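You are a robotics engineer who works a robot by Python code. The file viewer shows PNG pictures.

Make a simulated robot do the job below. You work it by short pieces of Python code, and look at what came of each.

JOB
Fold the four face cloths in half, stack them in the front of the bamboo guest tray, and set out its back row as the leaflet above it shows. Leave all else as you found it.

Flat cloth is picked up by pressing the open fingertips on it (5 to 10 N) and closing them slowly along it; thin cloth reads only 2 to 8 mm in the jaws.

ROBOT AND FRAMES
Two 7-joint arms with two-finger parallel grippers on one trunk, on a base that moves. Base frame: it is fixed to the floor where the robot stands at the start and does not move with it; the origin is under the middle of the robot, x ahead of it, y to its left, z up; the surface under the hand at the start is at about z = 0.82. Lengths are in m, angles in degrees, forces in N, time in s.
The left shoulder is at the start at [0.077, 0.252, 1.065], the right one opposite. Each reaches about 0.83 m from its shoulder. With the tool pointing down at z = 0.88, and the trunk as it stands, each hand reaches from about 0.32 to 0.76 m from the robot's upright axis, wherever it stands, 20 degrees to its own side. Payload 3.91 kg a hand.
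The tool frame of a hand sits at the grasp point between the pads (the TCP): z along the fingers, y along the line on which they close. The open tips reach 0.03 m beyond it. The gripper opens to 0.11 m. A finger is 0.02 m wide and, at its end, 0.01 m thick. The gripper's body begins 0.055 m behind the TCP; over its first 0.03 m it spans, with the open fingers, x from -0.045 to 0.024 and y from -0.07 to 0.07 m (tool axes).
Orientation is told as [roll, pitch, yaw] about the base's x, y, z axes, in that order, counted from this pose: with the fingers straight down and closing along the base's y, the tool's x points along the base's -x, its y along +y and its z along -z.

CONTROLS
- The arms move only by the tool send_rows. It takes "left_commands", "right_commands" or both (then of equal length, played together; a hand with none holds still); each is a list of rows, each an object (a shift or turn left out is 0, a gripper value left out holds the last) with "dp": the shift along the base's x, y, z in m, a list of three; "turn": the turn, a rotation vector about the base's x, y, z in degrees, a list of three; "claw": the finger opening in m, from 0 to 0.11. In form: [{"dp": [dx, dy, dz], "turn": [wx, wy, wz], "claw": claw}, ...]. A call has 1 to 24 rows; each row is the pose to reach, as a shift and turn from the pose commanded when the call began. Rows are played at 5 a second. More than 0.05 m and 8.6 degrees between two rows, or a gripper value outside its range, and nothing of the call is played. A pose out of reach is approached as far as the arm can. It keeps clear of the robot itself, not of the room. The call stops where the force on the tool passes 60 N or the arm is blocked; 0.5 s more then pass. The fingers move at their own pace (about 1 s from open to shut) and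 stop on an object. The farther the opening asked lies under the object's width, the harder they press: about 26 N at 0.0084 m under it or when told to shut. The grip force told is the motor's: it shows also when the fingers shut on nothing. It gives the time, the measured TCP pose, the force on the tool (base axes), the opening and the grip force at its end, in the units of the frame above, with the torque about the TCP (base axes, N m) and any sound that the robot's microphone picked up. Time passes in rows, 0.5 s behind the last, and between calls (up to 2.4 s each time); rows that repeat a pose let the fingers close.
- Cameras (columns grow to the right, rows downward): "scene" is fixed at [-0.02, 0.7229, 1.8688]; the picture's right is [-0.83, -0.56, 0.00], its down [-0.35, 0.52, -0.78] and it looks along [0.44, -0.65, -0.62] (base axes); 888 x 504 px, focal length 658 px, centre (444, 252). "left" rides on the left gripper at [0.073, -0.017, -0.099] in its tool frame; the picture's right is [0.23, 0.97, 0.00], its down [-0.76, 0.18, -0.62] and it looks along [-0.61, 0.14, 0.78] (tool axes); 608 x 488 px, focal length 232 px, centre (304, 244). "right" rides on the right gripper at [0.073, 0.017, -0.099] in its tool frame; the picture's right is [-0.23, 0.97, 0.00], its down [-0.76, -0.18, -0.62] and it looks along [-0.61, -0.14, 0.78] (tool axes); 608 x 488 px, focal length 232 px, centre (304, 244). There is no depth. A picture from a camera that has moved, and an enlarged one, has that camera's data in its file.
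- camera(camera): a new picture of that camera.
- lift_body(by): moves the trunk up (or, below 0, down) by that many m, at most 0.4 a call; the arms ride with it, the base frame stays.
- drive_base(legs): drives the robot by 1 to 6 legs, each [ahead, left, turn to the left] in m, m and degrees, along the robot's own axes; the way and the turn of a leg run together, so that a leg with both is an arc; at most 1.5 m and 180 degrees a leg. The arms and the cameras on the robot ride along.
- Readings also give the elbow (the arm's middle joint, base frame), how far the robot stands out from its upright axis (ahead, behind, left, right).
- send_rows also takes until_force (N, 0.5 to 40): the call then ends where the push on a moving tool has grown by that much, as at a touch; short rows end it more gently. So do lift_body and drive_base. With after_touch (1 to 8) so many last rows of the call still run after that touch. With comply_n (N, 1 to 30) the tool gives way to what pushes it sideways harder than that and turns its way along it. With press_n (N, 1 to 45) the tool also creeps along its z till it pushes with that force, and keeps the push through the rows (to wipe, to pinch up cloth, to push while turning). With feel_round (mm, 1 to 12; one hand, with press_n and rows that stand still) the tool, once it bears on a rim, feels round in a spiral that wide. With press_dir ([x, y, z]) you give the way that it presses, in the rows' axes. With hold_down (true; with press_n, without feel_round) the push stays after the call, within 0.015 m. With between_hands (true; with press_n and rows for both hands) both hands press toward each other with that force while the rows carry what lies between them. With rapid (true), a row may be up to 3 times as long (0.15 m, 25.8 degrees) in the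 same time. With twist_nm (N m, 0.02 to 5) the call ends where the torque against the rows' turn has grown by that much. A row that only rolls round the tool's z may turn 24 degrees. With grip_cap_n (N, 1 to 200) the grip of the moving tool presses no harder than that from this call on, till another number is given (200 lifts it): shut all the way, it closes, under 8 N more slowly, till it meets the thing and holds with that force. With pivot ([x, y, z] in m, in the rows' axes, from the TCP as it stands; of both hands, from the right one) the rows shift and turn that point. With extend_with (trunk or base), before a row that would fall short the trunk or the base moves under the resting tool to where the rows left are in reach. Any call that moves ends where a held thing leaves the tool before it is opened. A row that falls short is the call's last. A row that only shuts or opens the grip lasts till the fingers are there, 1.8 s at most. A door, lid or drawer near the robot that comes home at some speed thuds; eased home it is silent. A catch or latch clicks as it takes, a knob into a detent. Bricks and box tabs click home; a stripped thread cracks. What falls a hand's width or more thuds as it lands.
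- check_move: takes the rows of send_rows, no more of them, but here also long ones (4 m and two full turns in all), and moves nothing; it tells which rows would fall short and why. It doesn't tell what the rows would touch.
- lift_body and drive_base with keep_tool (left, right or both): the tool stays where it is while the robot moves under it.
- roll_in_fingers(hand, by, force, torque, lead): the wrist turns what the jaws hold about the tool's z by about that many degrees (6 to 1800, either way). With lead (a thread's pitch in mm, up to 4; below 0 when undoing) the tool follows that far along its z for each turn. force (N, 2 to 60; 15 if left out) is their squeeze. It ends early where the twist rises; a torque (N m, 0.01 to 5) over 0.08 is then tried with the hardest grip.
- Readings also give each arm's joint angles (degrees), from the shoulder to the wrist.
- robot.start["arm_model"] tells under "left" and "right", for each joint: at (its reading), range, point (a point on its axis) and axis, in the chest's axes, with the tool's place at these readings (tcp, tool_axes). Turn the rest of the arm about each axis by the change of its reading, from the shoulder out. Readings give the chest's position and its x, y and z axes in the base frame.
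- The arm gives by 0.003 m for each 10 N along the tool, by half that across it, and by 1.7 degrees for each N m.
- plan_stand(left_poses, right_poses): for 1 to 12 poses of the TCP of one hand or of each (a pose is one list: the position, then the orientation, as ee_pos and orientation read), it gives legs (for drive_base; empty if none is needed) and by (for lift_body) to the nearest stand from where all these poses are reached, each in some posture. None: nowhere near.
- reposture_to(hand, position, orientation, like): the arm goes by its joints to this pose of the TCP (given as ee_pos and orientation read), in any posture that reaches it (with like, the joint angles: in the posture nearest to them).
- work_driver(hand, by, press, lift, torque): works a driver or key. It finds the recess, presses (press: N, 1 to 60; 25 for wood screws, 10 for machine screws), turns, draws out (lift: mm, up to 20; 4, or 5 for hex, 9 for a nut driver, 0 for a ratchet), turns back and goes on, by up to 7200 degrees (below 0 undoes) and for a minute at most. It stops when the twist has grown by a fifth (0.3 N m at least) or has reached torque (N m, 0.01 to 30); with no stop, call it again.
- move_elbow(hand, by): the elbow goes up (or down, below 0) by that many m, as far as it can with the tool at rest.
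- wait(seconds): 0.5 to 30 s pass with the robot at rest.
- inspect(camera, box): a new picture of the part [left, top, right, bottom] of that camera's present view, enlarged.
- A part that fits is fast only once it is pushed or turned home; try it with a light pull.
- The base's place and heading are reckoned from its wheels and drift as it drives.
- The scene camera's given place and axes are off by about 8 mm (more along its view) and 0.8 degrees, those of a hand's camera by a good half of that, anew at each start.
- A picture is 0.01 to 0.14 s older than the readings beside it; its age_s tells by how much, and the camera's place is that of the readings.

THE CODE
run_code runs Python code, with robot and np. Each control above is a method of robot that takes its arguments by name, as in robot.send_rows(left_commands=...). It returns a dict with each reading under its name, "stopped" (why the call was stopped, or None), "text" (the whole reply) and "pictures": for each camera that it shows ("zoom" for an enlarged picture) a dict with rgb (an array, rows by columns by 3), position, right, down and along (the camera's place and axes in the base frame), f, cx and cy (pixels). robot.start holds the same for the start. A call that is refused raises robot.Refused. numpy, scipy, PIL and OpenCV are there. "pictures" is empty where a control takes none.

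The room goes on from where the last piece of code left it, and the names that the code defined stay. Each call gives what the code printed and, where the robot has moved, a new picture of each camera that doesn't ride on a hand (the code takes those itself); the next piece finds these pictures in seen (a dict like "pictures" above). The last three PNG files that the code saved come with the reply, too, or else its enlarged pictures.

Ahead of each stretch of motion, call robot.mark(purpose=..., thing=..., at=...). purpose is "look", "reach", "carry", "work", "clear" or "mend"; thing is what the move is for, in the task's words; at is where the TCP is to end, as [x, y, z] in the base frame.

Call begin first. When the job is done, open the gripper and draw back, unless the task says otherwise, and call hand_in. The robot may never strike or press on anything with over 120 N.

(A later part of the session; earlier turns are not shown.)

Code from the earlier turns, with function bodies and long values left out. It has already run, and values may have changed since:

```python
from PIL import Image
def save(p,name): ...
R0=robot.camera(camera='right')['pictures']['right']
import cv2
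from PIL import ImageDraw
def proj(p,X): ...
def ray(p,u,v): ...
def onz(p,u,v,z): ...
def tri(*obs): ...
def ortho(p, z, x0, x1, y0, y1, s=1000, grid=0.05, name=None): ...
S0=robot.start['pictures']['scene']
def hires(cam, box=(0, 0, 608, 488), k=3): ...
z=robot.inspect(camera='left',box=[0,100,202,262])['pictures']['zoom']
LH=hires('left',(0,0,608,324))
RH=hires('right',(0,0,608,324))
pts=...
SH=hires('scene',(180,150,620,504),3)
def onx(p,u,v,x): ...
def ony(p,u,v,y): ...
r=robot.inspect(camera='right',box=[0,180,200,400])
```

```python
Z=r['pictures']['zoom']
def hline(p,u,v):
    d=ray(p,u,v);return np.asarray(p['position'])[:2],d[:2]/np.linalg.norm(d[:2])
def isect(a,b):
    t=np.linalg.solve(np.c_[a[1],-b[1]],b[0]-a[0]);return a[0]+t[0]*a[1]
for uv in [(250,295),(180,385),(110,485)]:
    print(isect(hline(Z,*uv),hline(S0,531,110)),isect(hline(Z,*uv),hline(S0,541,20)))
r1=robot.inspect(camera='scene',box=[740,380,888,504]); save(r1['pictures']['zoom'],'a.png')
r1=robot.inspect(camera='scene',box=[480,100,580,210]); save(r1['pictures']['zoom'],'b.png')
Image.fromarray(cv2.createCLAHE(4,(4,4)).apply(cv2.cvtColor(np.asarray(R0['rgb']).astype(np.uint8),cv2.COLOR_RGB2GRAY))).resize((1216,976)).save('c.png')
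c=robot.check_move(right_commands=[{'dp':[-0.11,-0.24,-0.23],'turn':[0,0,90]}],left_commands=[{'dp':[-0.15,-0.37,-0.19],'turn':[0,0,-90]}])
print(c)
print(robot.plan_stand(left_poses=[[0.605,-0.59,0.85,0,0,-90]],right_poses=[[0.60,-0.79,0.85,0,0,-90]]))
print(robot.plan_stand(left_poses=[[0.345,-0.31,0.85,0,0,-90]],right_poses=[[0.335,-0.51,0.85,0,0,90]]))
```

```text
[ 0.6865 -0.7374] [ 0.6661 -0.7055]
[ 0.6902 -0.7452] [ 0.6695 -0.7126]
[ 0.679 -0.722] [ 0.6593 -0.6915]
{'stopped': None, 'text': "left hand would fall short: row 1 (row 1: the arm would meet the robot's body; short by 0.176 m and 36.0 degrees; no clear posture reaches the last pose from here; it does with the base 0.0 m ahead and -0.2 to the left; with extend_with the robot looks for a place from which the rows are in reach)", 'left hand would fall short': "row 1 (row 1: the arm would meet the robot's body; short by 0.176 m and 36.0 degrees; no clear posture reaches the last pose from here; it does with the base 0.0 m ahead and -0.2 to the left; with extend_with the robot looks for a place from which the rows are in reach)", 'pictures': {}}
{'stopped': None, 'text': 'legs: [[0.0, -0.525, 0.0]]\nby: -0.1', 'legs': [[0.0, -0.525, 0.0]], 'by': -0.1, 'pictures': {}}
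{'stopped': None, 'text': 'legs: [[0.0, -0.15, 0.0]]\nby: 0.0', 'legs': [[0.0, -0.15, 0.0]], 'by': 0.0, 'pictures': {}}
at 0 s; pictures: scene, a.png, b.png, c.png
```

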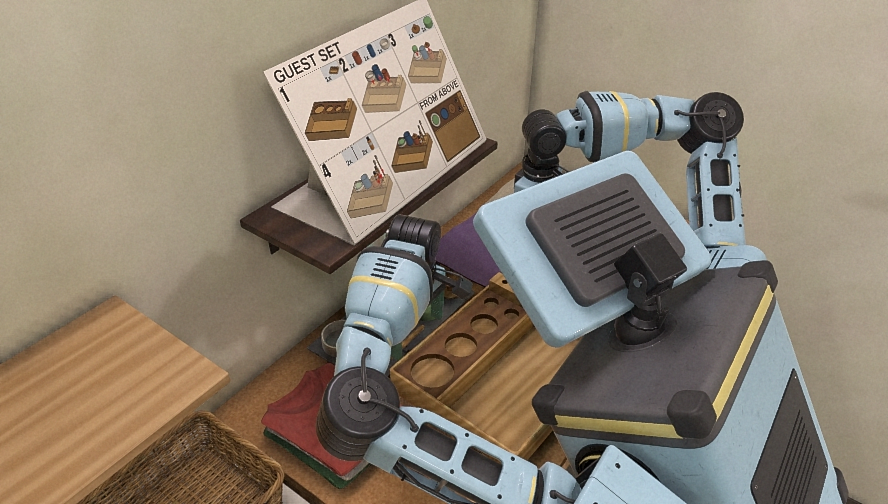

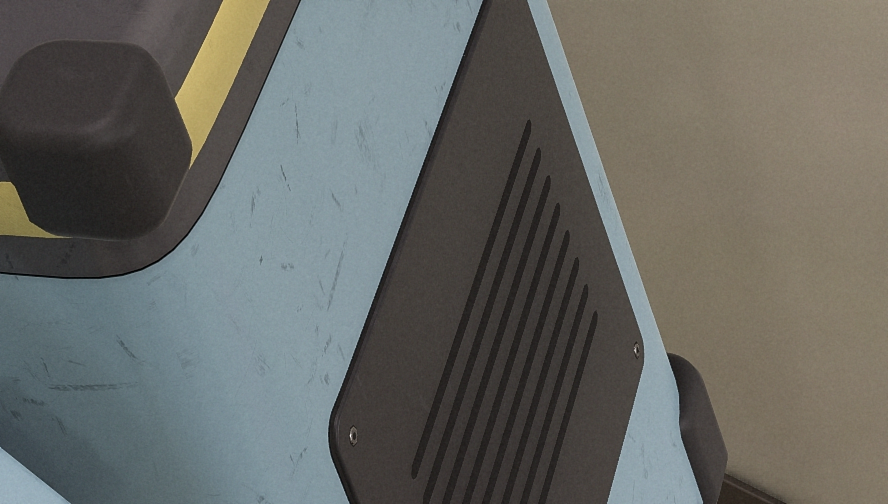

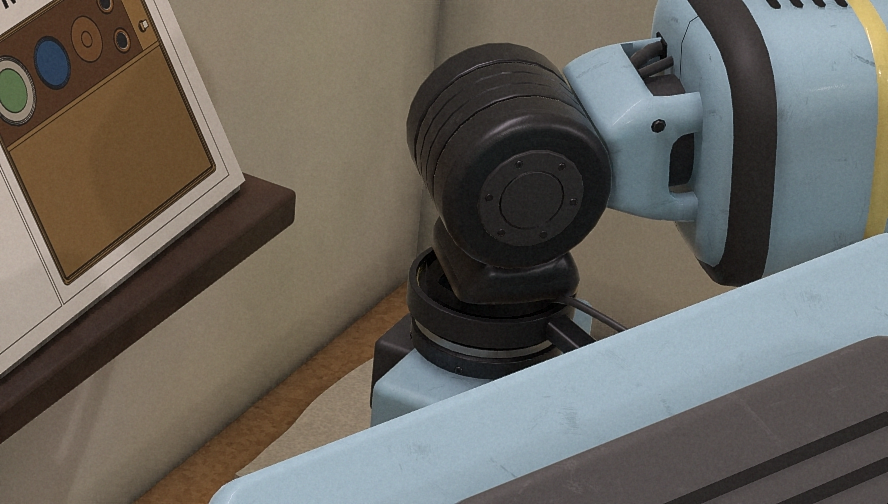

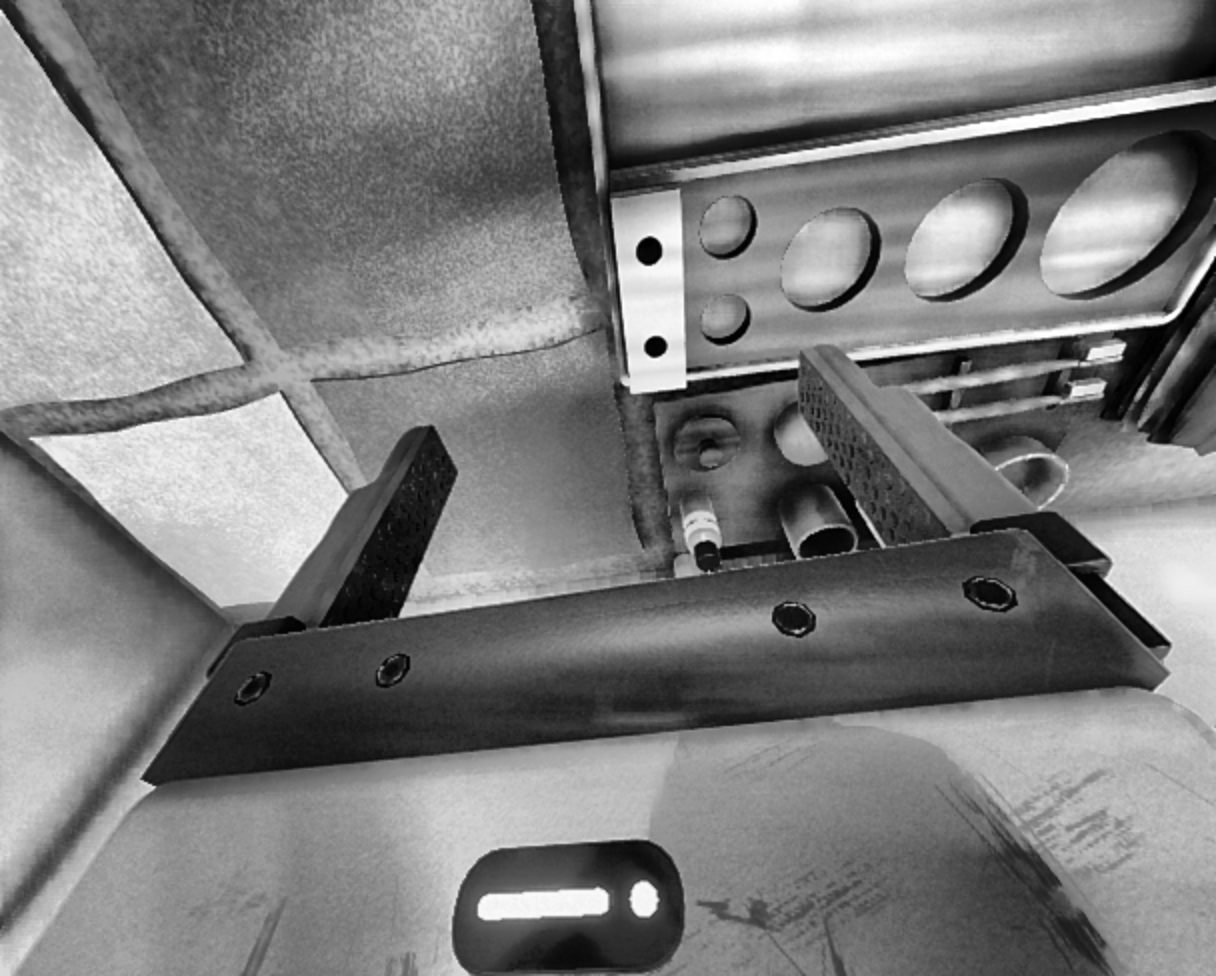

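```python
from scipy.spatial.transform import Rotation as Rot
from scipy.optimize import least_squares
Zs=robot.inspect(camera='scene',box=[740,380,888,504])['pictures']['zoom']
for zz in (0.0,0.08,0.12): print('skirting',onz(Zs,727,470,zz),onz(Zs,790,502,zz))
AM=robot.start['arm_model']
R_DOWN=np.diag([-1.,1,-1])
def Rrpy(o): return Rot.from_euler('xyz',o,degrees=True).as_matrix()@R_DOWN
def rpy(R): return Rot.from_matrix(R@R_DOWN).as_euler('xyz',degrees=True)
def fk(h,q,cp,cR):
    m=AM[h];P=np.array(m['point']);A=np.array(m['axis']);A=A/np.linalg.norm(A,axis=1)[:,None]
    d=np.radians(np.asarray(q)-np.array(m['at']))
    R=np.eye(3);t=np.zeros(3);pts=[]
    for i in range(7):
        pts.append(R@P[i]+t)
        Ri=Rot.from_rotvec(A[i]*d[i]).as_matrix()
        t=R@(P[i]-Ri@P[i])+t;R=R@Ri
    tcp=R@np.array(m['tcp'])+t
    TR=R@np.array(m['tool_axes']).T
    return cR@tcp+cp,cR@TR,np.array(pts)@cR.T+cp
st=robot.start
cp0=np.array(st['chest position']);cR0=np.array(st['chest axes']).T
for h in ('left','right'):
    p,R,pts=fk(h,st[h+'_joint angles'],cp0,cR0);print(p,rpy(R));print(pts)
    print('lens',np.linalg.norm(np.diff(pts,axis=0),axis=1))
```

```text
skirting [-0.4318 -0.914   0.    ] [-0.4757 -0.9116  0.    ]
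skirting [-0.4142 -0.8439  0.08  ] [-0.4562 -0.8416  0.08  ]
skirting [-0.4054 -0.8089  0.12  ] [-0.4464 -0.8066  0.12  ]
[0.4928 0.0645 1.0369] [-0.412  -0.0046 -0.0611]
[[0.0764 0.182  1.0649]
 [0.0764 0.252  1.0649]
 [0.1639 0.2889 1.0959]
 [0.3779 0.3472 1.173 ]
 [0.433  0.2637 1.1967]
 [0.4929 0.0658 1.2269]
 [0.4928 0.0654 1.1719]]
lens [0.07   0.0998 0.2349 0.1028 0.2089 0.0551]
[ 0.451  -0.2723  1.0809] [ 0.1812  0.3555 -0.4083]
[[ 0.0764 -0.182   1.0649]
 [ 0.0764 -0.252   1.0649]
 [ 0.1093 -0.3208  1.1292]
 [ 0.212  -0.4665  1.2822]
 [ 0.3005 -0.415   1.2918]
 [ 0.4521 -0.273   1.2709]
 [ 0.4518 -0.2728  1.2159]]
lens [0.07   0.0998 0.2349 0.1028 0.2088 0.055 ]
at 0 s; pictures: 051_zoom.png
```

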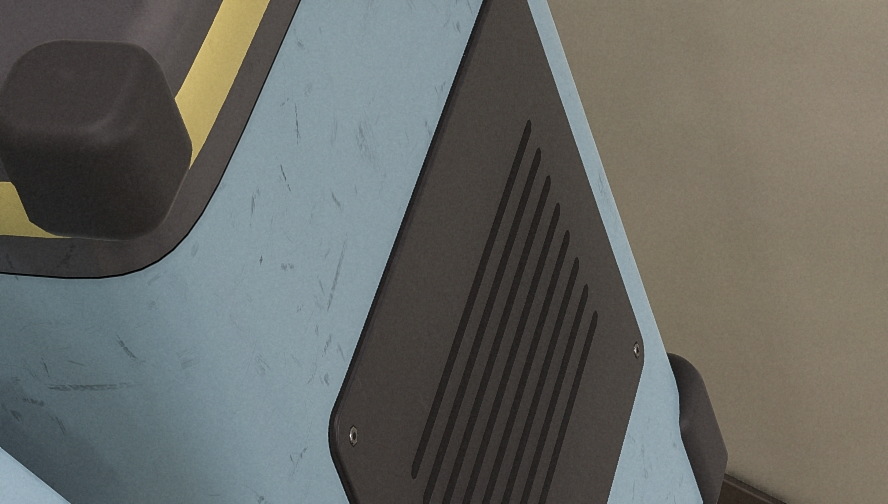

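```python
from scipy.interpolate import PchipInterpolator
ST=dict(robot.start)
def upd(r,show=True):
    for k,v in r.items():
        if k not in('pictures',): ST[k]=v
    if show:
        print('t',r.get('time'),'stopped:',r.get('stopped'))
        for h in('left','right'):
            if h+'_ee_pos' in r: print(' ',h,r[h+'_ee_pos'],r[h+'_orientation'],'F',r[h+'_ft_force'],'w',r[h+'_width'],r[h+'_grasp_force'],'elb',r[h+'_elbow'],'q',r[h+'_joint angles'])
        known=('left_','right_','time','trunk','robot x','stands','chest')
        ex=[l for l in r['text'].split('\n') if not l.startswith(known)]
        if ex: print('  |',ex)
    return r
def pose(h): return np.array(ST[h+'_ee_pos'],float),Rrpy(ST[h+'_orientation'])
def asR(o): 
    o=np.asarray(o,float); return o if o.shape==(3,3) else Rrpy(o)
CL={'left':0.11,'right':0.11}
def mkrows(W,v=0.18,w=36,n=None,ease=True):
    # W: hand -> list of (pos, orientation, claw); same count for both hands
    m=len(next(iter(W.values())));D={}
    seg=np.zeros(m)
    for h,wp in W.items():
        p0,R0_=pose(h);P=[np.zeros(3)];V=[np.zeros(3)];C=[CL[h]];Rl=R0_
        for i,(p,o,c) in enumerate(wp):
            R=Rl if o is None else asR(o)
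            P.append(P[-1] if p is None else np.asarray(p,float)-p0);V.append(Rot.from_matrix(R@R0_.T).as_rotvec(degrees=True));C.append(C[-1] if c is None else c)
            seg[i]=max(seg[i],np.linalg.norm(P[-1]-P[-2])/v,np.degrees(Rot.from_matrix(R@Rl.T).magnitude())/w,0.02);Rl=R
        D[h]=np.c_[np.array(P),np.array(V),np.array(C)]
    kn=np.r_[0,np.cumsum(seg)]
    N=n or max(2,int(np.ceil(kn[-1]*5))+(2 if ease else 0))
    while True:
        if ease and N>=4:
            sp=np.minimum(1,np.minimum(np.arange(N)+1,N-np.arange(N))/2.5)
        else: sp=np.ones(N)
        s=np.cumsum(sp)/sp.sum()*kn[-1]
        out={};ok=True
        for h,d in D.items():
            X=PchipInterpolator(kn,d,axis=0)(s) if m>1 else d[0]+(d[1]-d[0])*(s/kn[-1])[:,None]
            XX=np.vstack([d[0],X]);Rs=Rot.from_rotvec(XX[:,3:6],degrees=True)
            if np.linalg.norm(np.diff(XX[:,:3],axis=0),axis=1).max()>0.049 or np.degrees((Rs[1:]*Rs[:-1].inv()).magnitude()).max()>8.5: ok=False
            out[h+'_commands']=[{'dp':[round(float(a),5) for a in x[:3]],'turn':[round(float(a),3) for a in x[3:6]],'claw':round(float(np.clip(x[6],0,0.11)),4)} for x in X]
        if ok: return out
        N+=1
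def go(L=None,R=None,v=0.18,w=36,n=None,ease=True,check=True,dry=False,show=True,**kw):
    W={h:x for h,x in(('left',L),('right',R)) if x is not None}
    rows=mkrows(W,v,w,n,ease);N=len(next(iter(rows.values())))
    if N>24: 
        rows=mkrows(W,v,w,24,ease);N=len(next(iter(rows.values())))
        assert N<=24,('too long',N)
    if check or dry:
        c=robot.check_move(**rows)
        if dry or 'short' in c['text'].replace('no row would fall short',''):
            print('CHECK',N,c['text'])
            if dry: return rows
            if any('fall short' in k for k in c): raise RuntimeError('not moved')
    r=robot.send_rows(**rows,**kw)
    for h in W: CL[h]=rows[h+'_commands'][-1]['claw']
    return upd(r,show)
def cam(h): return robot.camera(camera=h)['pictures'][h]
robot.mark(purpose='reach',thing='blue face cloth',at=[0.27,-0.45,1.08])
r=upd(robot.drive_base(legs=[[-0.18,-0.18,0]]))
print(r['robot x, y, heading'],r['stands out'],r['chest position'])
L1=hires('left',(0,0,608,324),2);R1=hires('right',(0,0,608,324),2)
ortho(L1,0.875,0.1,0.65,-0.45,0.25,s=1500,name='a.png')
ortho(R1,0.822,0.1,0.8,-0.95,-0.15,s=1300,name='b.png')
```

```text
t 2.6 stopped: None
  left [0.3148, -0.1166, 1.0371] [-0.4, 0.0, -0.1] F [-0.3, 0.1, -0.1] w 0.11 0.1 elb [0.2001, 0.166, 1.1729] q [141.6, 21.7, -87.7, 93.1, 108.9, -97.9, 73.1]
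  right [0.2723, -0.4537, 1.081] [0.1, 0.4, -0.4] F [-0.1, -0.2, 0.2] w 0.11 0.1 elb [0.034, -0.6469, 1.2821] q [5.0, 136.4, 43.6, 107.1, 130.7, -84.5, 43.5]
[-0.178, -0.1801, -0.1] [0.54, 0.31, 0.41, 0.55] [-0.119, -0.1812, 1.0756]
at 3 s; pictures: scene, a.png, b.png
```

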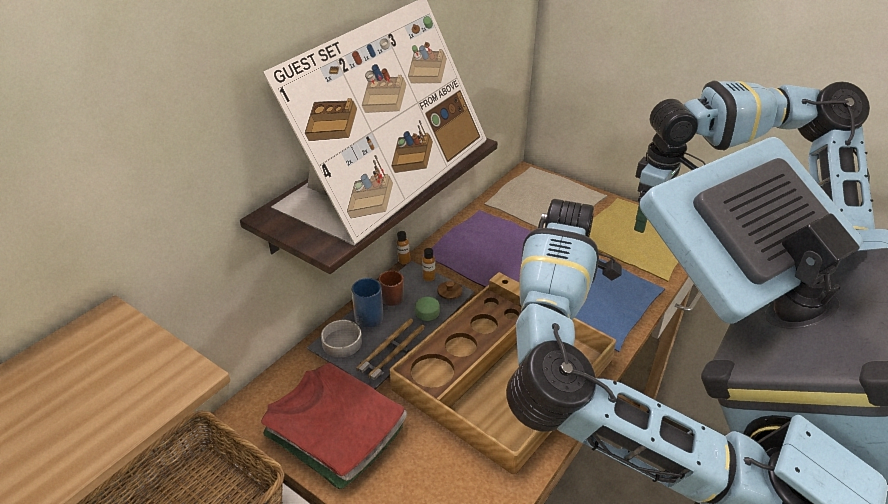

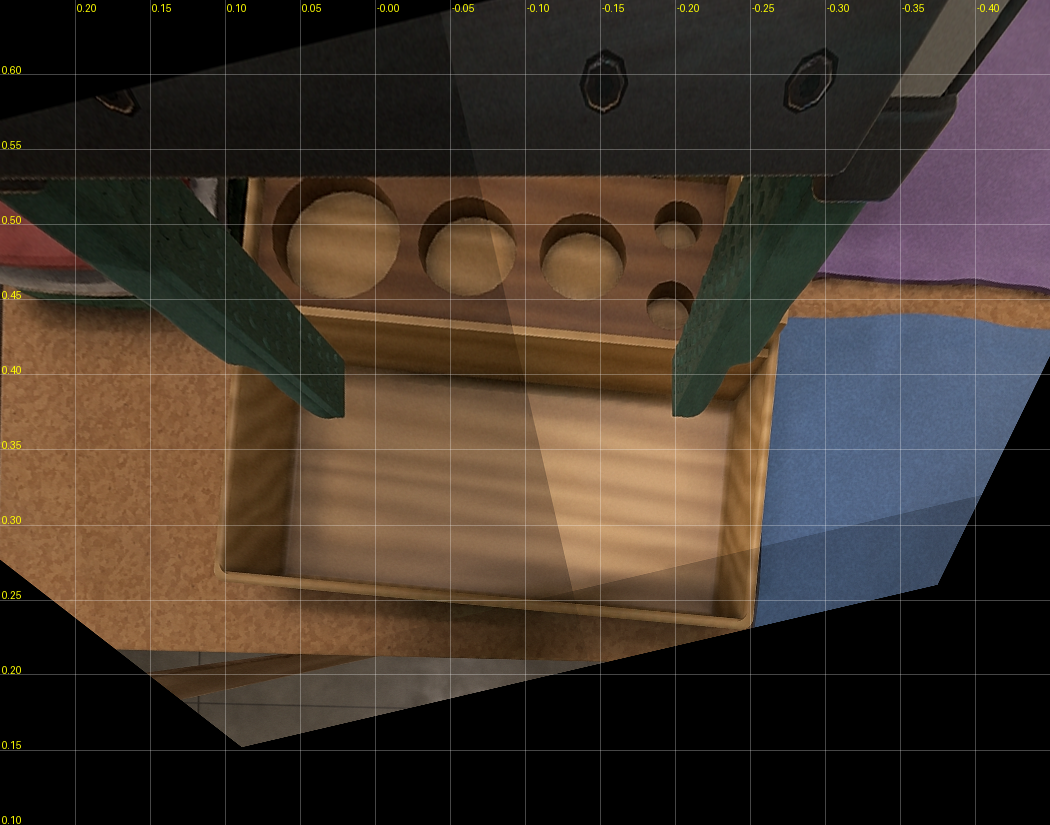

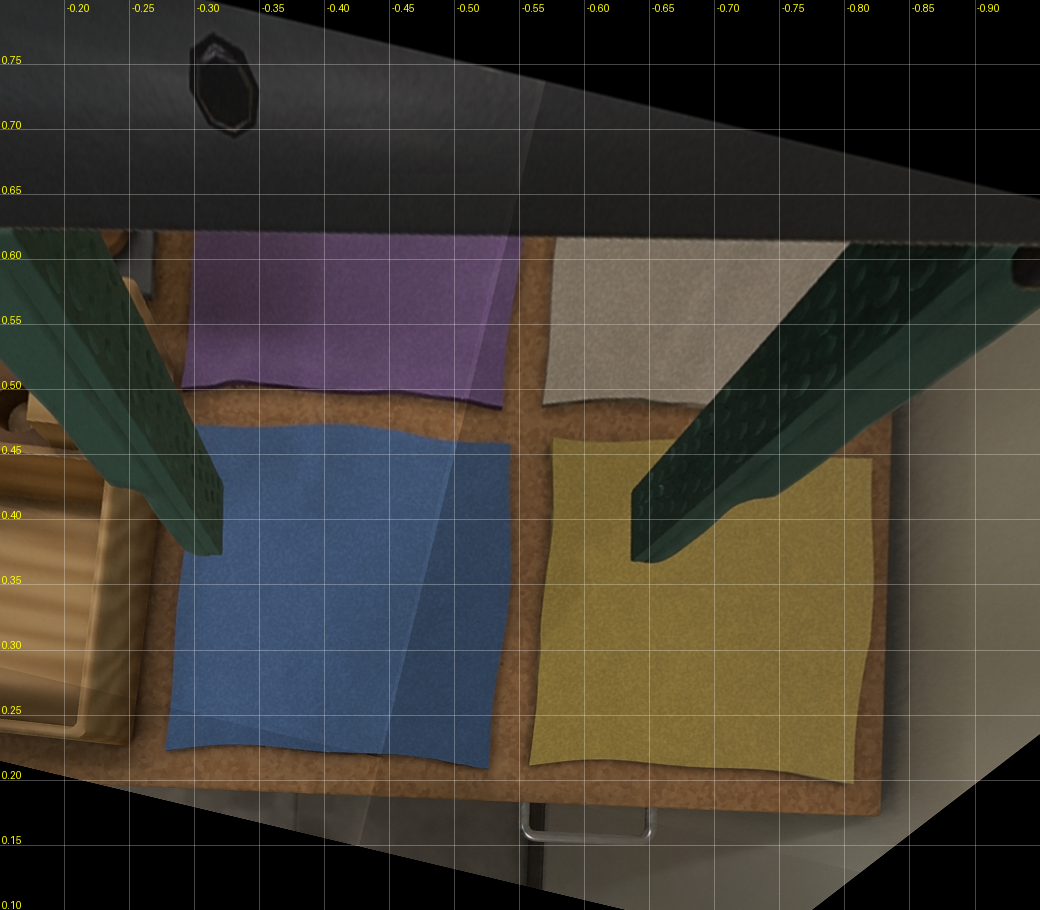

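```python
SH1=hires('scene',(290,150,700,490),3); save(SH1,'scene1.png')
robot.mark(purpose='reach',thing='blue face cloth',at=[0.348,-0.315,0.853])
PL=np.array([0.348,-0.315]);PR=np.array([0.337,-0.517])
r=go(L=[([0.345,-0.305,0.94],[0,0,-85],0.06),([*PL,0.875],[0,0,-93],0.055)],R=[([0.332,-0.512,0.95],[0,0,80],0.06),([*PR,0.875],[0,0,87],0.055)])
a=cam('left');b=cam('right')
Image.fromarray(np.hstack([a['rgb'],b['rgb']]).astype(np.uint8)).save('a.png')
```

```text
t 6.5 stopped: None
  left [0.3474, -0.3145, 0.875] [-0.1, -0.3, -93.2] F [-0.3, -0.4, -0.3] w 0.0542 0.1 elb [0.2149, -0.0351, 1.069] q [123.0, -13.3, -91.5, 56.8, 91.8, -88.9, -23.1]
  right [0.337, -0.517, 0.8747] [0.2, 0.0, 86.7] F [-0.1, -0.2, 0.0] w 0.0542 0.1 elb [0.0971, -0.6808, 1.167] q [-25.2, 128.3, 45.0, 102.6, 106.5, -69.0, -46.8]
  | ["left joints allow a turn about the tool's z of: [140.0, -190.0]", "right joints allow a turn about the tool's z of: [230.0, -120.0]"]
at 7 s; pictures: scene, scene1.png, a.png
```

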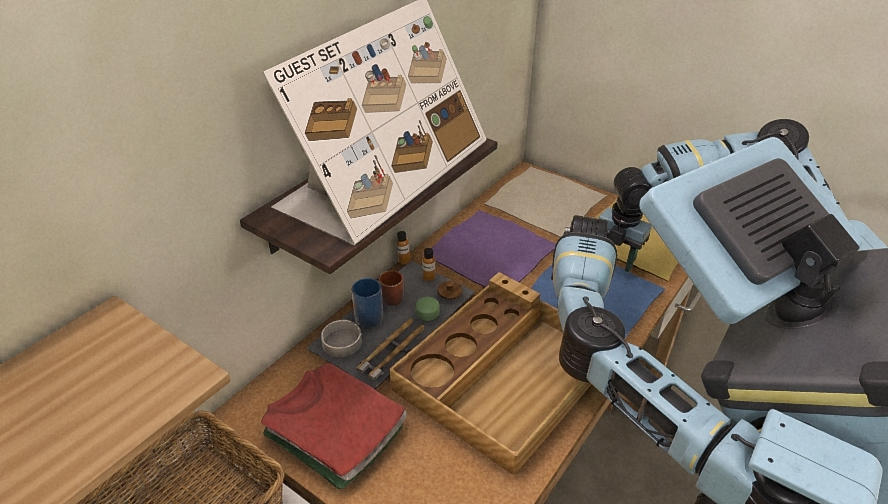

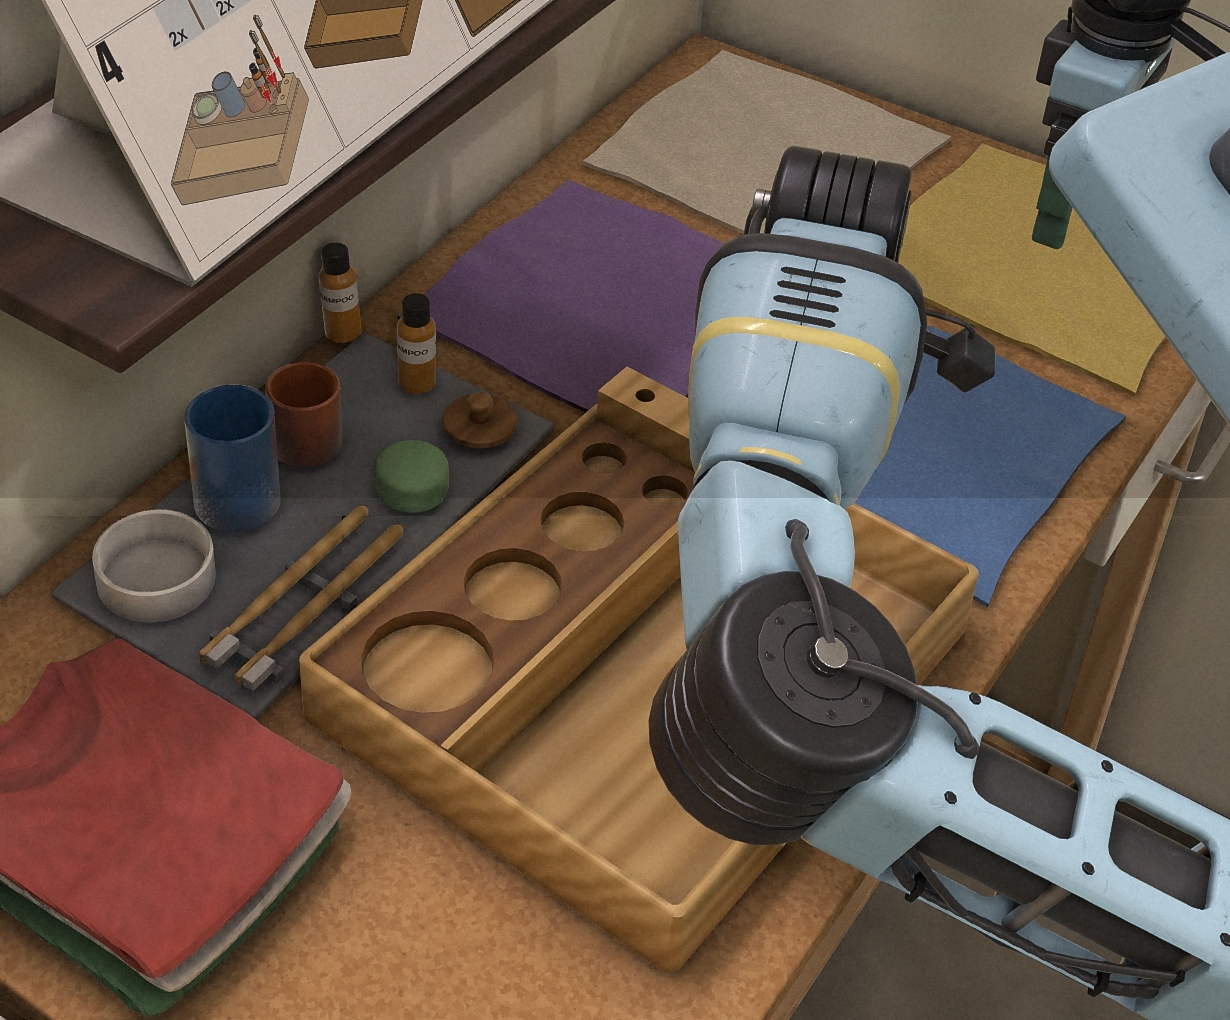

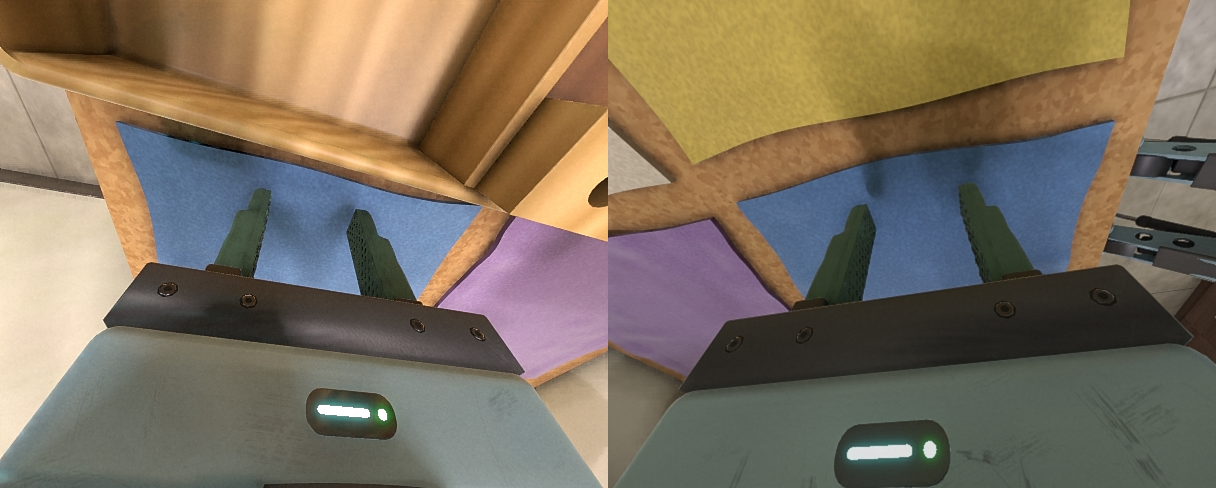

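```python
for p,uv in((a,[(116,121),(481,207),(300,163)]),(b,[(129,202),(506,121),(310,152)])):
    c=[onz(p,*q,0.822) for q in uv];print(c,(c[0]+c[1])/2,np.linalg.norm(c[0]-c[1]))
# finger tips as seen vs. as told
for h,p in(('left',a),('right',b)):
    P,R=pose(h)
    print(h,[proj(p,P+R@np.array([x,y,0.03])).round(1) for x in(0.01,-0.01) for y in(-0.0271,0.0271)])
za=robot.inspect(camera='left',box=[230,160,390,260])['pictures']['zoom'];zb=robot.inspect(camera='right',box=[225,160,385,260])['pictures']['zoom']
def overlay(p,pts,col=(255,0,0)):
    I=Image.fromarray(np.asarray(p['rgb']).astype(np.uint8));D=ImageDraw.Draw(I)
    for X in pts:
        u,v=proj(p,X);D.ellipse([u-2,v-2,u+2,v+2],fill=col)
    return np.asarray(I)
ims=[]
for h,p in(('left',za),('right',zb)):
    P,R=pose(h);ims.append(overlay(p,[P+R@np.array([x,y,0.03]) for x in(0.01,-0.01) for y in(-0.0271,0.0271)]))
Image.fromarray(np.hstack(ims)).save('a.png')
```

```text
[array([ 0.2298, -0.287 ,  0.822 ]), array([ 0.4785, -0.3014,  0.822 ]), array([ 0.3406, -0.2926,  0.822 ])] [ 0.3541 -0.2942  0.822 ] 0.24914032826258314
[array([ 0.4596, -0.5468,  0.822 ]), array([ 0.2101, -0.5287,  0.822 ]), array([ 0.3246, -0.5439,  0.822 ])] [ 0.3348 -0.5377  0.822 ] 0.2501223691106508
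left [array([264. , 188.3]), array([349.7, 206.6]), array([260.1, 216.2]), array([339.5, 231.7])]
right [array([257.3, 205.7]), array([344.2, 187.6]), array([267.5, 231.3]), array([347.9, 215.9])]
at 7 s; pictures: a.png
```

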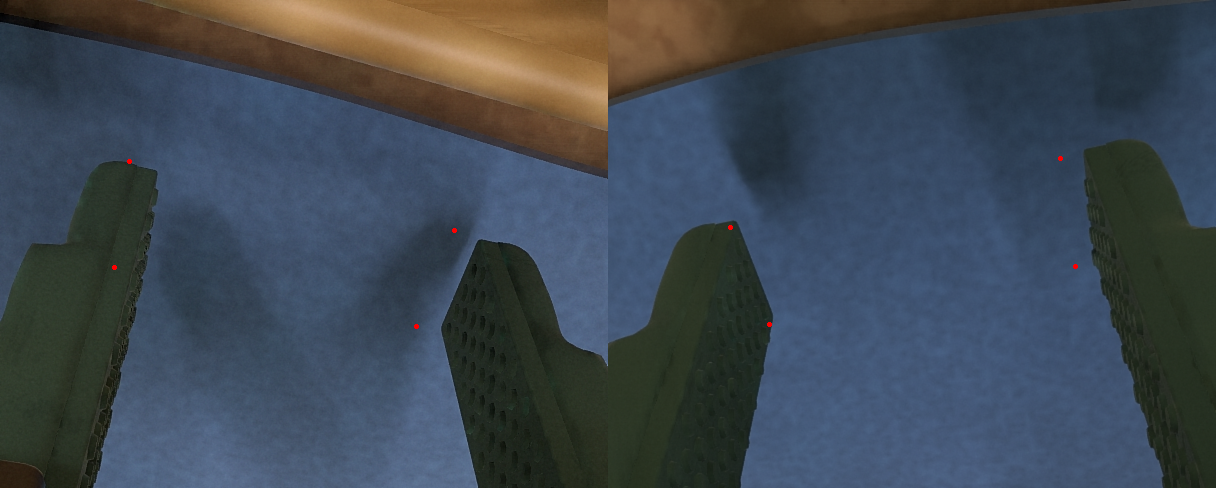

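```python
robot.mark(purpose='work',thing='fold blue face cloth',at=[0.348,-0.315,0.852])
rows=[{'dp':[0,0,-0.008],'claw':0.055},{'dp':[0,0,-0.014],'claw':0.055}]+[{'dp':[0,0,-0.016],'claw':0.055}]*5
r=upd(robot.send_rows(left_commands=rows,right_commands=rows,press_n=7))
```

```text
t 8.1 stopped: None
  left [0.3477, -0.3143, 0.8543] [0.1, -0.3, -93.2] F [0.5, 0.0, 6.6] w 0.054 0.1 elb [0.2149, -0.0362, 1.0559] q [120.8, -13.4, -92.3, 56.4, 90.1, -87.4, -23.3]
  right [0.3366, -0.5166, 0.8496] [0.2, -0.1, 86.9] F [-1.3, 0.2, 7.0] w 0.0542 0.3 elb [0.1038, -0.6791, 1.1581] q [-28.0, 128.9, 44.1, 102.3, 104.9, -65.8, -46.4]
  | ["left joints allow a turn about the tool's z of: [140.0, -190.0]", "right joints allow a turn about the tool's z of: [230.0, -120.0]"]
at 8 s; pictures: scene
```

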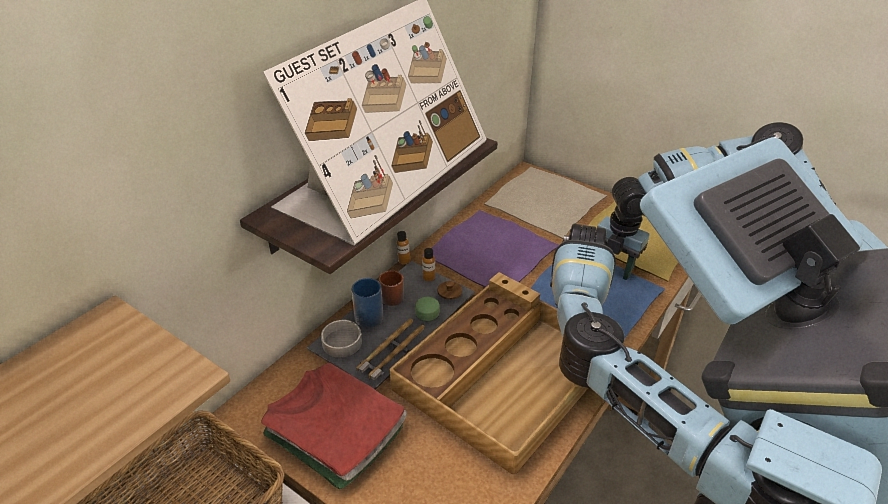

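```python
print(ST['left_torque'],ST['right_torque'])
rows=[{'dp':[0,0,0],'claw':float(c)} for c in list(np.linspace(0.049,0.0,9))+[0]]
r=upd(robot.send_rows(left_commands=rows,right_commands=rows,press_n=7));CL['left']=CL['right']=0
def both(name='a.png'):
    global a,b
    a=cam('left');b=cam('right')
    Image.fromarray(np.hstack([a['rgb'],b['rgb']]).astype(np.uint8)).save(name)
both()
```

```text
[0.02, -0.03, 0.0] [0.04, 0.11, -0.06]
t 16.7 stopped: None
  left [0.3459, -0.3153, 0.8546] [-0.1, -0.1, -92.9] F [-3.7, 0.1, 6.6] w 0.0079 7.8 elb [0.2141, -0.0381, 1.0559] q [120.6, -13.8, -92.0, 56.2, 89.9, -87.9, -23.0]
  right [0.3374, -0.5161, 0.85] [-0.3, -0.1, 87.2] F [0.3, 1.7, 6.9] w 0.0067 21.4 elb [0.1039, -0.679, 1.1589] q [-27.9, 128.8, 44.0, 102.5, 104.5, -65.5, -46.5]
  | ["left joints allow a turn about the tool's z of: [140.0, -190.0]", "right joints allow a turn about the tool's z of: [230.0, -120.0]"]
at 17 s; pictures: scene, a.png
```

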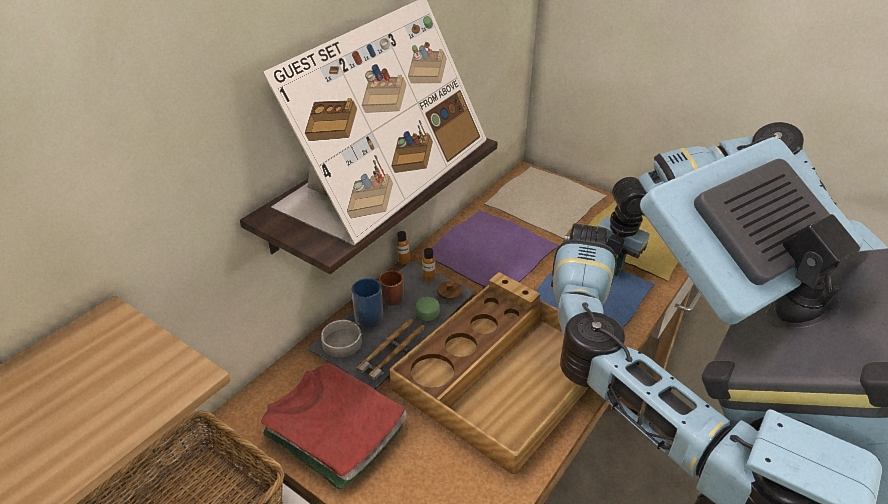

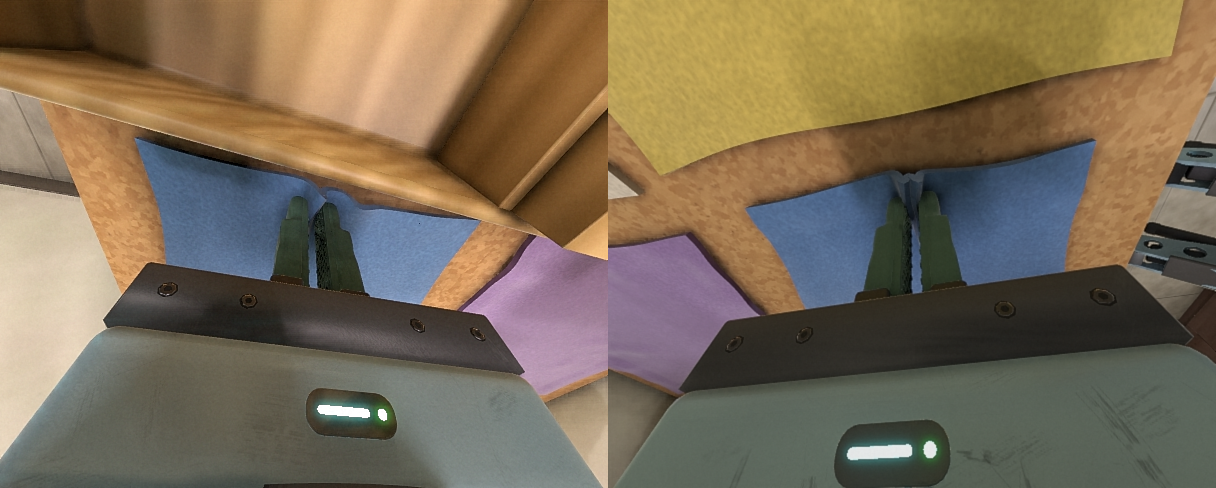

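```python
def zoomboth(name='a.png',bl=(250,150,380,254),br=(235,140,365,244)):
    za=robot.inspect(camera='left',box=list(bl))['pictures']['zoom'];zb=robot.inspect(camera='right',box=list(br))['pictures']['zoom']
    h=min(za['rgb'].shape[0],zb['rgb'].shape[0])
    Image.fromarray(np.hstack([za['rgb'][:h],zb['rgb'][:h]]).astype(np.uint8)).save(name)
zoomboth()
for p,uv in((a,[(135,138),(478,220)]),(b,[(139,207),(487,140)])):
    c=[onz(p,*q,0.822) for q in uv];print(c,(c[0]+c[1])/2,np.linalg.norm(c[0]-c[1]))
```

```text
[array([ 0.2489, -0.2888,  0.822 ]), array([ 0.4616, -0.3024,  0.822 ])] [ 0.3553 -0.2956  0.822 ] 0.2130777342122684
[array([ 0.4343, -0.5471,  0.822 ]), array([ 0.2357, -0.5319,  0.822 ])] [ 0.335  -0.5395  0.822 ] 0.19917359456065167
at 17 s; pictures: a.png
```

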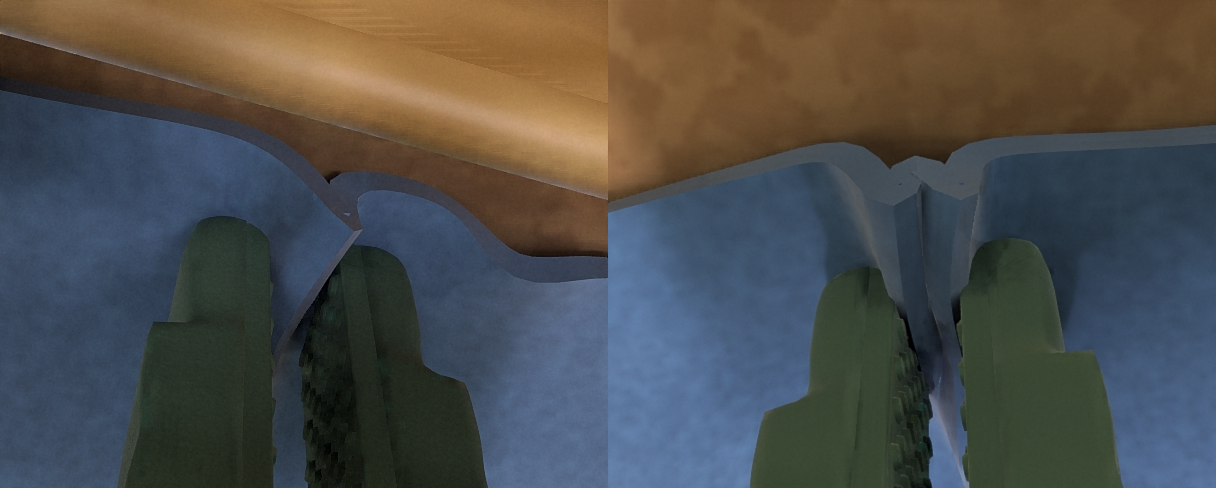

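```python
robot.mark(purpose='work',thing='fold blue face cloth',at=[0.348,-0.315,1.03])
r=go(L=[([0.347,-0.315,1.032],[0,0,-93],0)],R=[([0.337,-0.517,1.028],[0,0,87],0)],v=0.11)
both()
z=robot.inspect(camera='scene',box=[500,170,720,380])['pictures']['zoom'];save(z,'b.png')
```

```text
CHECK 11 left hand would fall short: row 6, 7, 8, 9, 10, 11 (row 6: the arm would meet the robot's body; short by 0.019 m and 0.0 degrees; no clear posture reaches the last pose from here; it does with the base 0.1 m ahead and 0.0 to the left; it does with the tool turned by [-11.0, -10.0, 0.0] degrees about the base axes; with extend_with the robot looks for a place from which the rows are in reach)
Traceback (most recent call last):
  File "code15", line 3, in <module>
    r=go(L=[([0.347,-0.315,1.032],[0,0,-93],0)],R=[([0.337,-0.517,1.028],[0,0,87],0)],v=0.11)
  File "code9", line 56, in go
    if any('fall short' in k for k in c): raise RuntimeError('not moved')
                                          ^^^^^^^^^^^^^^^^^^^^^^^^^^^^^^^
RuntimeError: not moved
at 17 s; pictures: scene
```

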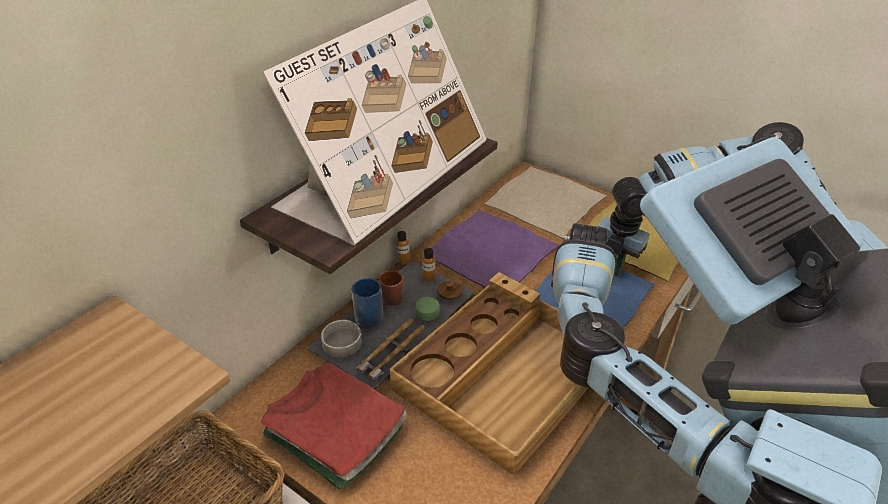

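```python
def Rz(a): return Rot.from_euler('z',a,degrees=True).as_matrix()
def Ry(a): return Rot.from_euler('y',a,degrees=True).as_matrix()
def Rx(a): return Rot.from_euler('x',a,degrees=True).as_matrix()
def OH(h,ang,tilt=0,roll=0):
    # hands facing each other; ang = heading of the cloth, tilt = fingers forward, roll about the closing axis
    return Rz(ang)@Ry(-tilt)@Rx(roll)@Rz(-90 if h=='left' else 90)@R_DOWN
for dx,dy,tilt,roll in [(0,0.04,0,0),(0.03,0.04,0,0),(0,0.04,15,0),(0,0.0,25,0),(0,0.04,25,0),(0,0.07,0,0),(0,0.04,0,-8),(0,0.04,-10,0)]:
    print((dx,dy,tilt,roll),end=' ')
    go(L=[([0.347+dx,-0.315+dy,1.032],OH('left',-3,tilt,roll),0)],R=[([0.337+dx,-0.517+dy,1.028],OH('right',-3,tilt),0)],v=0.11,dry=True)
```

```text
(0, 0.04, 0, 0) CHECK 11 every row is in reach
(0.03, 0.04, 0, 0) CHECK 11 left hand would fall short: row 9, 10, 11 (row 9: the arm would meet the robot's body; short by 0.006 m and 0.0 degrees; the last pose is in reach with the trunk moved by 0.05 m; with extend_with the robot looks for a place from which the rows are in reach)
(0, 0.04, 15, 0) CHECK 11 every row is in reach
(0, 0.0, 25, 0) CHECK 11 every row is in reach
(0, 0.04, 25, 0) CHECK 11 every row is in reach
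(0, 0.07, 0, 0) CHECK 11 every row is in reach
(0, 0.04, 0, -8) CHECK 11 every row is in reach
(0, 0.04, -10, 0) CHECK 11 left hand would fall short: row 9, 10, 11 (row 9: the arm would meet the robot's body; short by 0.016 m and 1.0 degrees; the last pose is in reach with the trunk moved by 0.05 m; with extend_with the robot looks for a place from which the rows are in reach)
at 17 s; pictures: scene
```

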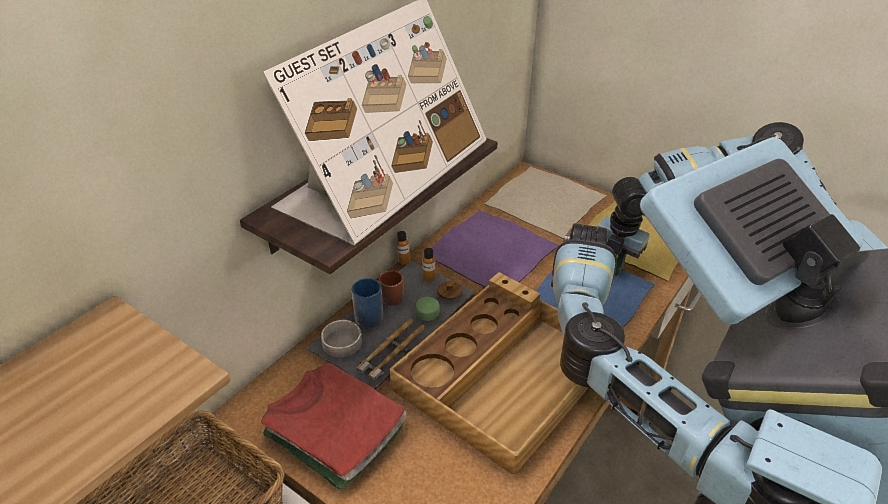

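```python
r=go(L=[([0.342,-0.295,1.032],OH('left',-3,15),0)],R=[([0.332,-0.497,1.028],OH('right',-3,15),0)],v=0.11)
both()
z=robot.inspect(camera='scene',box=[500,170,720,380])['pictures']['zoom'];save(z,'b.png')
```

```text
t 19.3 stopped: None
  left [0.3434, -0.2948, 1.0287] [15.2, 0.1, -93.1] F [0.6, -1.1, -0.6] w 0.0059 3.3 elb [0.21, -0.0001, 1.1611] q [138.7, -7.1, -84.8, 70.7, 89.8, -94.6, -15.2]
  right [0.3313, -0.4978, 1.024] [-14.5, 0.0, 86.8] F [0.1, 1.1, -0.3] w 0.0065 20.1 elb [0.0449, -0.69, 1.22] q [-6.1, 125.7, 49.2, 110.2, 106.4, -75.6, -40.8]
  | ["left joints allow a turn about the tool's z of: [150.0, -180.0]", "right joints allow a turn about the tool's z of: [220.0, -130.0]"]
at 20 s; pictures: scene, a.png, b.png
```

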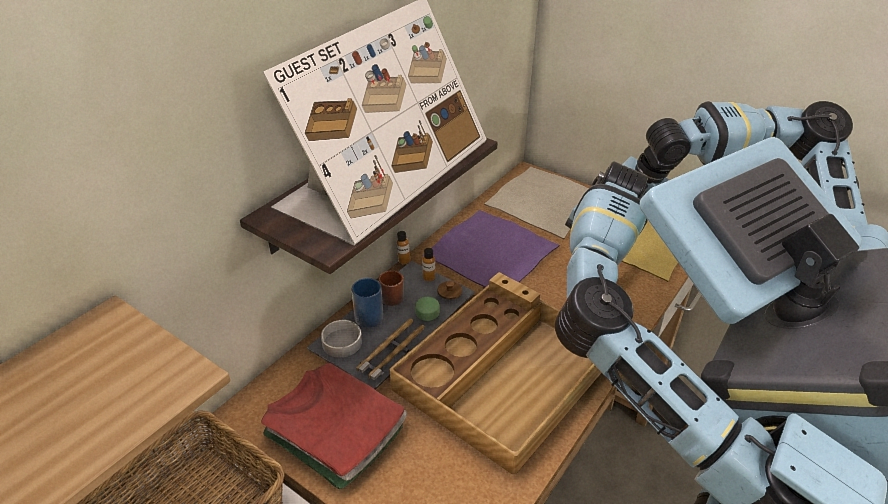

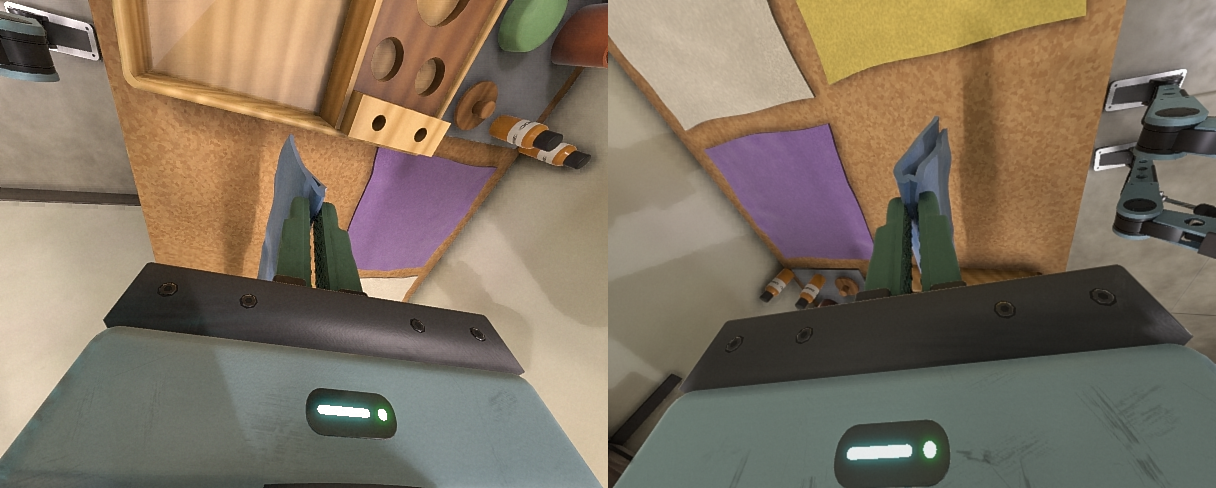

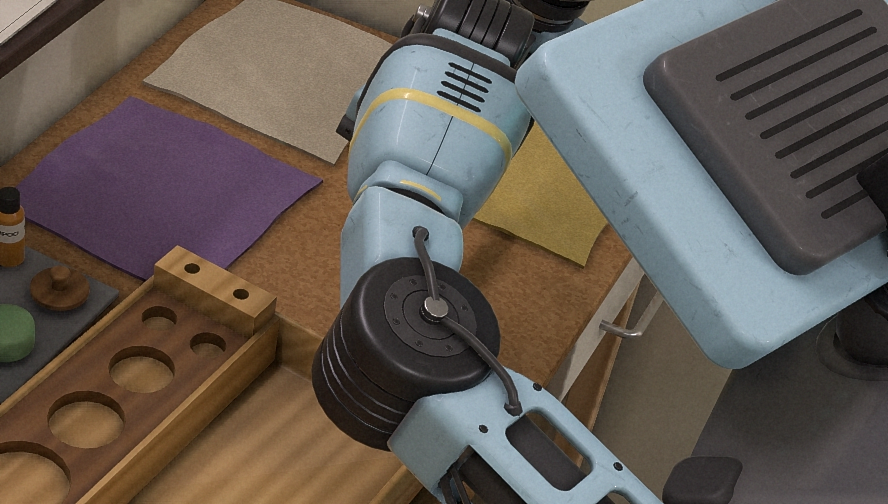

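```python
TC=np.array([0.339,-0.083]);TA=-5.0
TU=Rz(TA)[:,0];TV=Rz(TA)[:,1]
ZO={'left':0.002,'right':-0.002}
def traypose(h,u,hh,tilt,half=0.1012,v=0,floor=0.826):
    R=OH(h,TA,tilt);tip=np.r_[TC,floor+hh+ZO[h]]+TU*u+TV*(v+(half if h=='left' else -half))
    return tip-0.03*R[:,2],R
def TW(lst,**k):
    return {H:[(*traypose(h,u,hh,t,**k),c) for u,hh,t,c in lst] for H,h in(('L','left'),('R','right'))}
W=TW([(0.072,0.135,15,0)])
mid={H:[(pose(h)[0]+np.array([0.02,0.2,0.005]),OH(h,-4,15),0)] for H,h in(('L','left'),('R','right'))}
pre=TW([(0.062,0.17,15,0)])
for H in 'LR': W[H]=mid[H]+pre[H]+W[H]
robot.mark(purpose='carry',thing='blue face cloth',at=list(W['L'][-1][0]))
r=go(**W,v=0.12)
both()
z=robot.inspect(camera='scene',box=[380,230,640,480])['pictures']['zoom'];save(z,'b.png')
go(**TW([(0.06,0.10,17,0),(0.018,0.058,21,0),(-0.018,0.024,25,0),(-0.03,0.014,25,0)]),v=0.07,dry=True);
```

```text
CHECK 17 right hand would fall short: row 9, 10, 11, 12, 13, 14, 15, 16, 17 (row 9: joint 2 at its end (1 is at the shoulder); short by 0.005 m and 0.0 degrees; the last pose is in reach with the trunk moved by 0.15 m; with extend_with the robot looks for a place from which the rows are in reach)
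Traceback (most recent call last):
  File "code18", line 15, in <module>
    r=go(**W,v=0.12)
  File "code9", line 56, in go
    if any('fall short' in k for k in c): raise RuntimeError('not moved')
                                          ^^^^^^^^^^^^^^^^^^^^^^^^^^^^^^^
RuntimeError: not moved
at 20 s; pictures: scene
```

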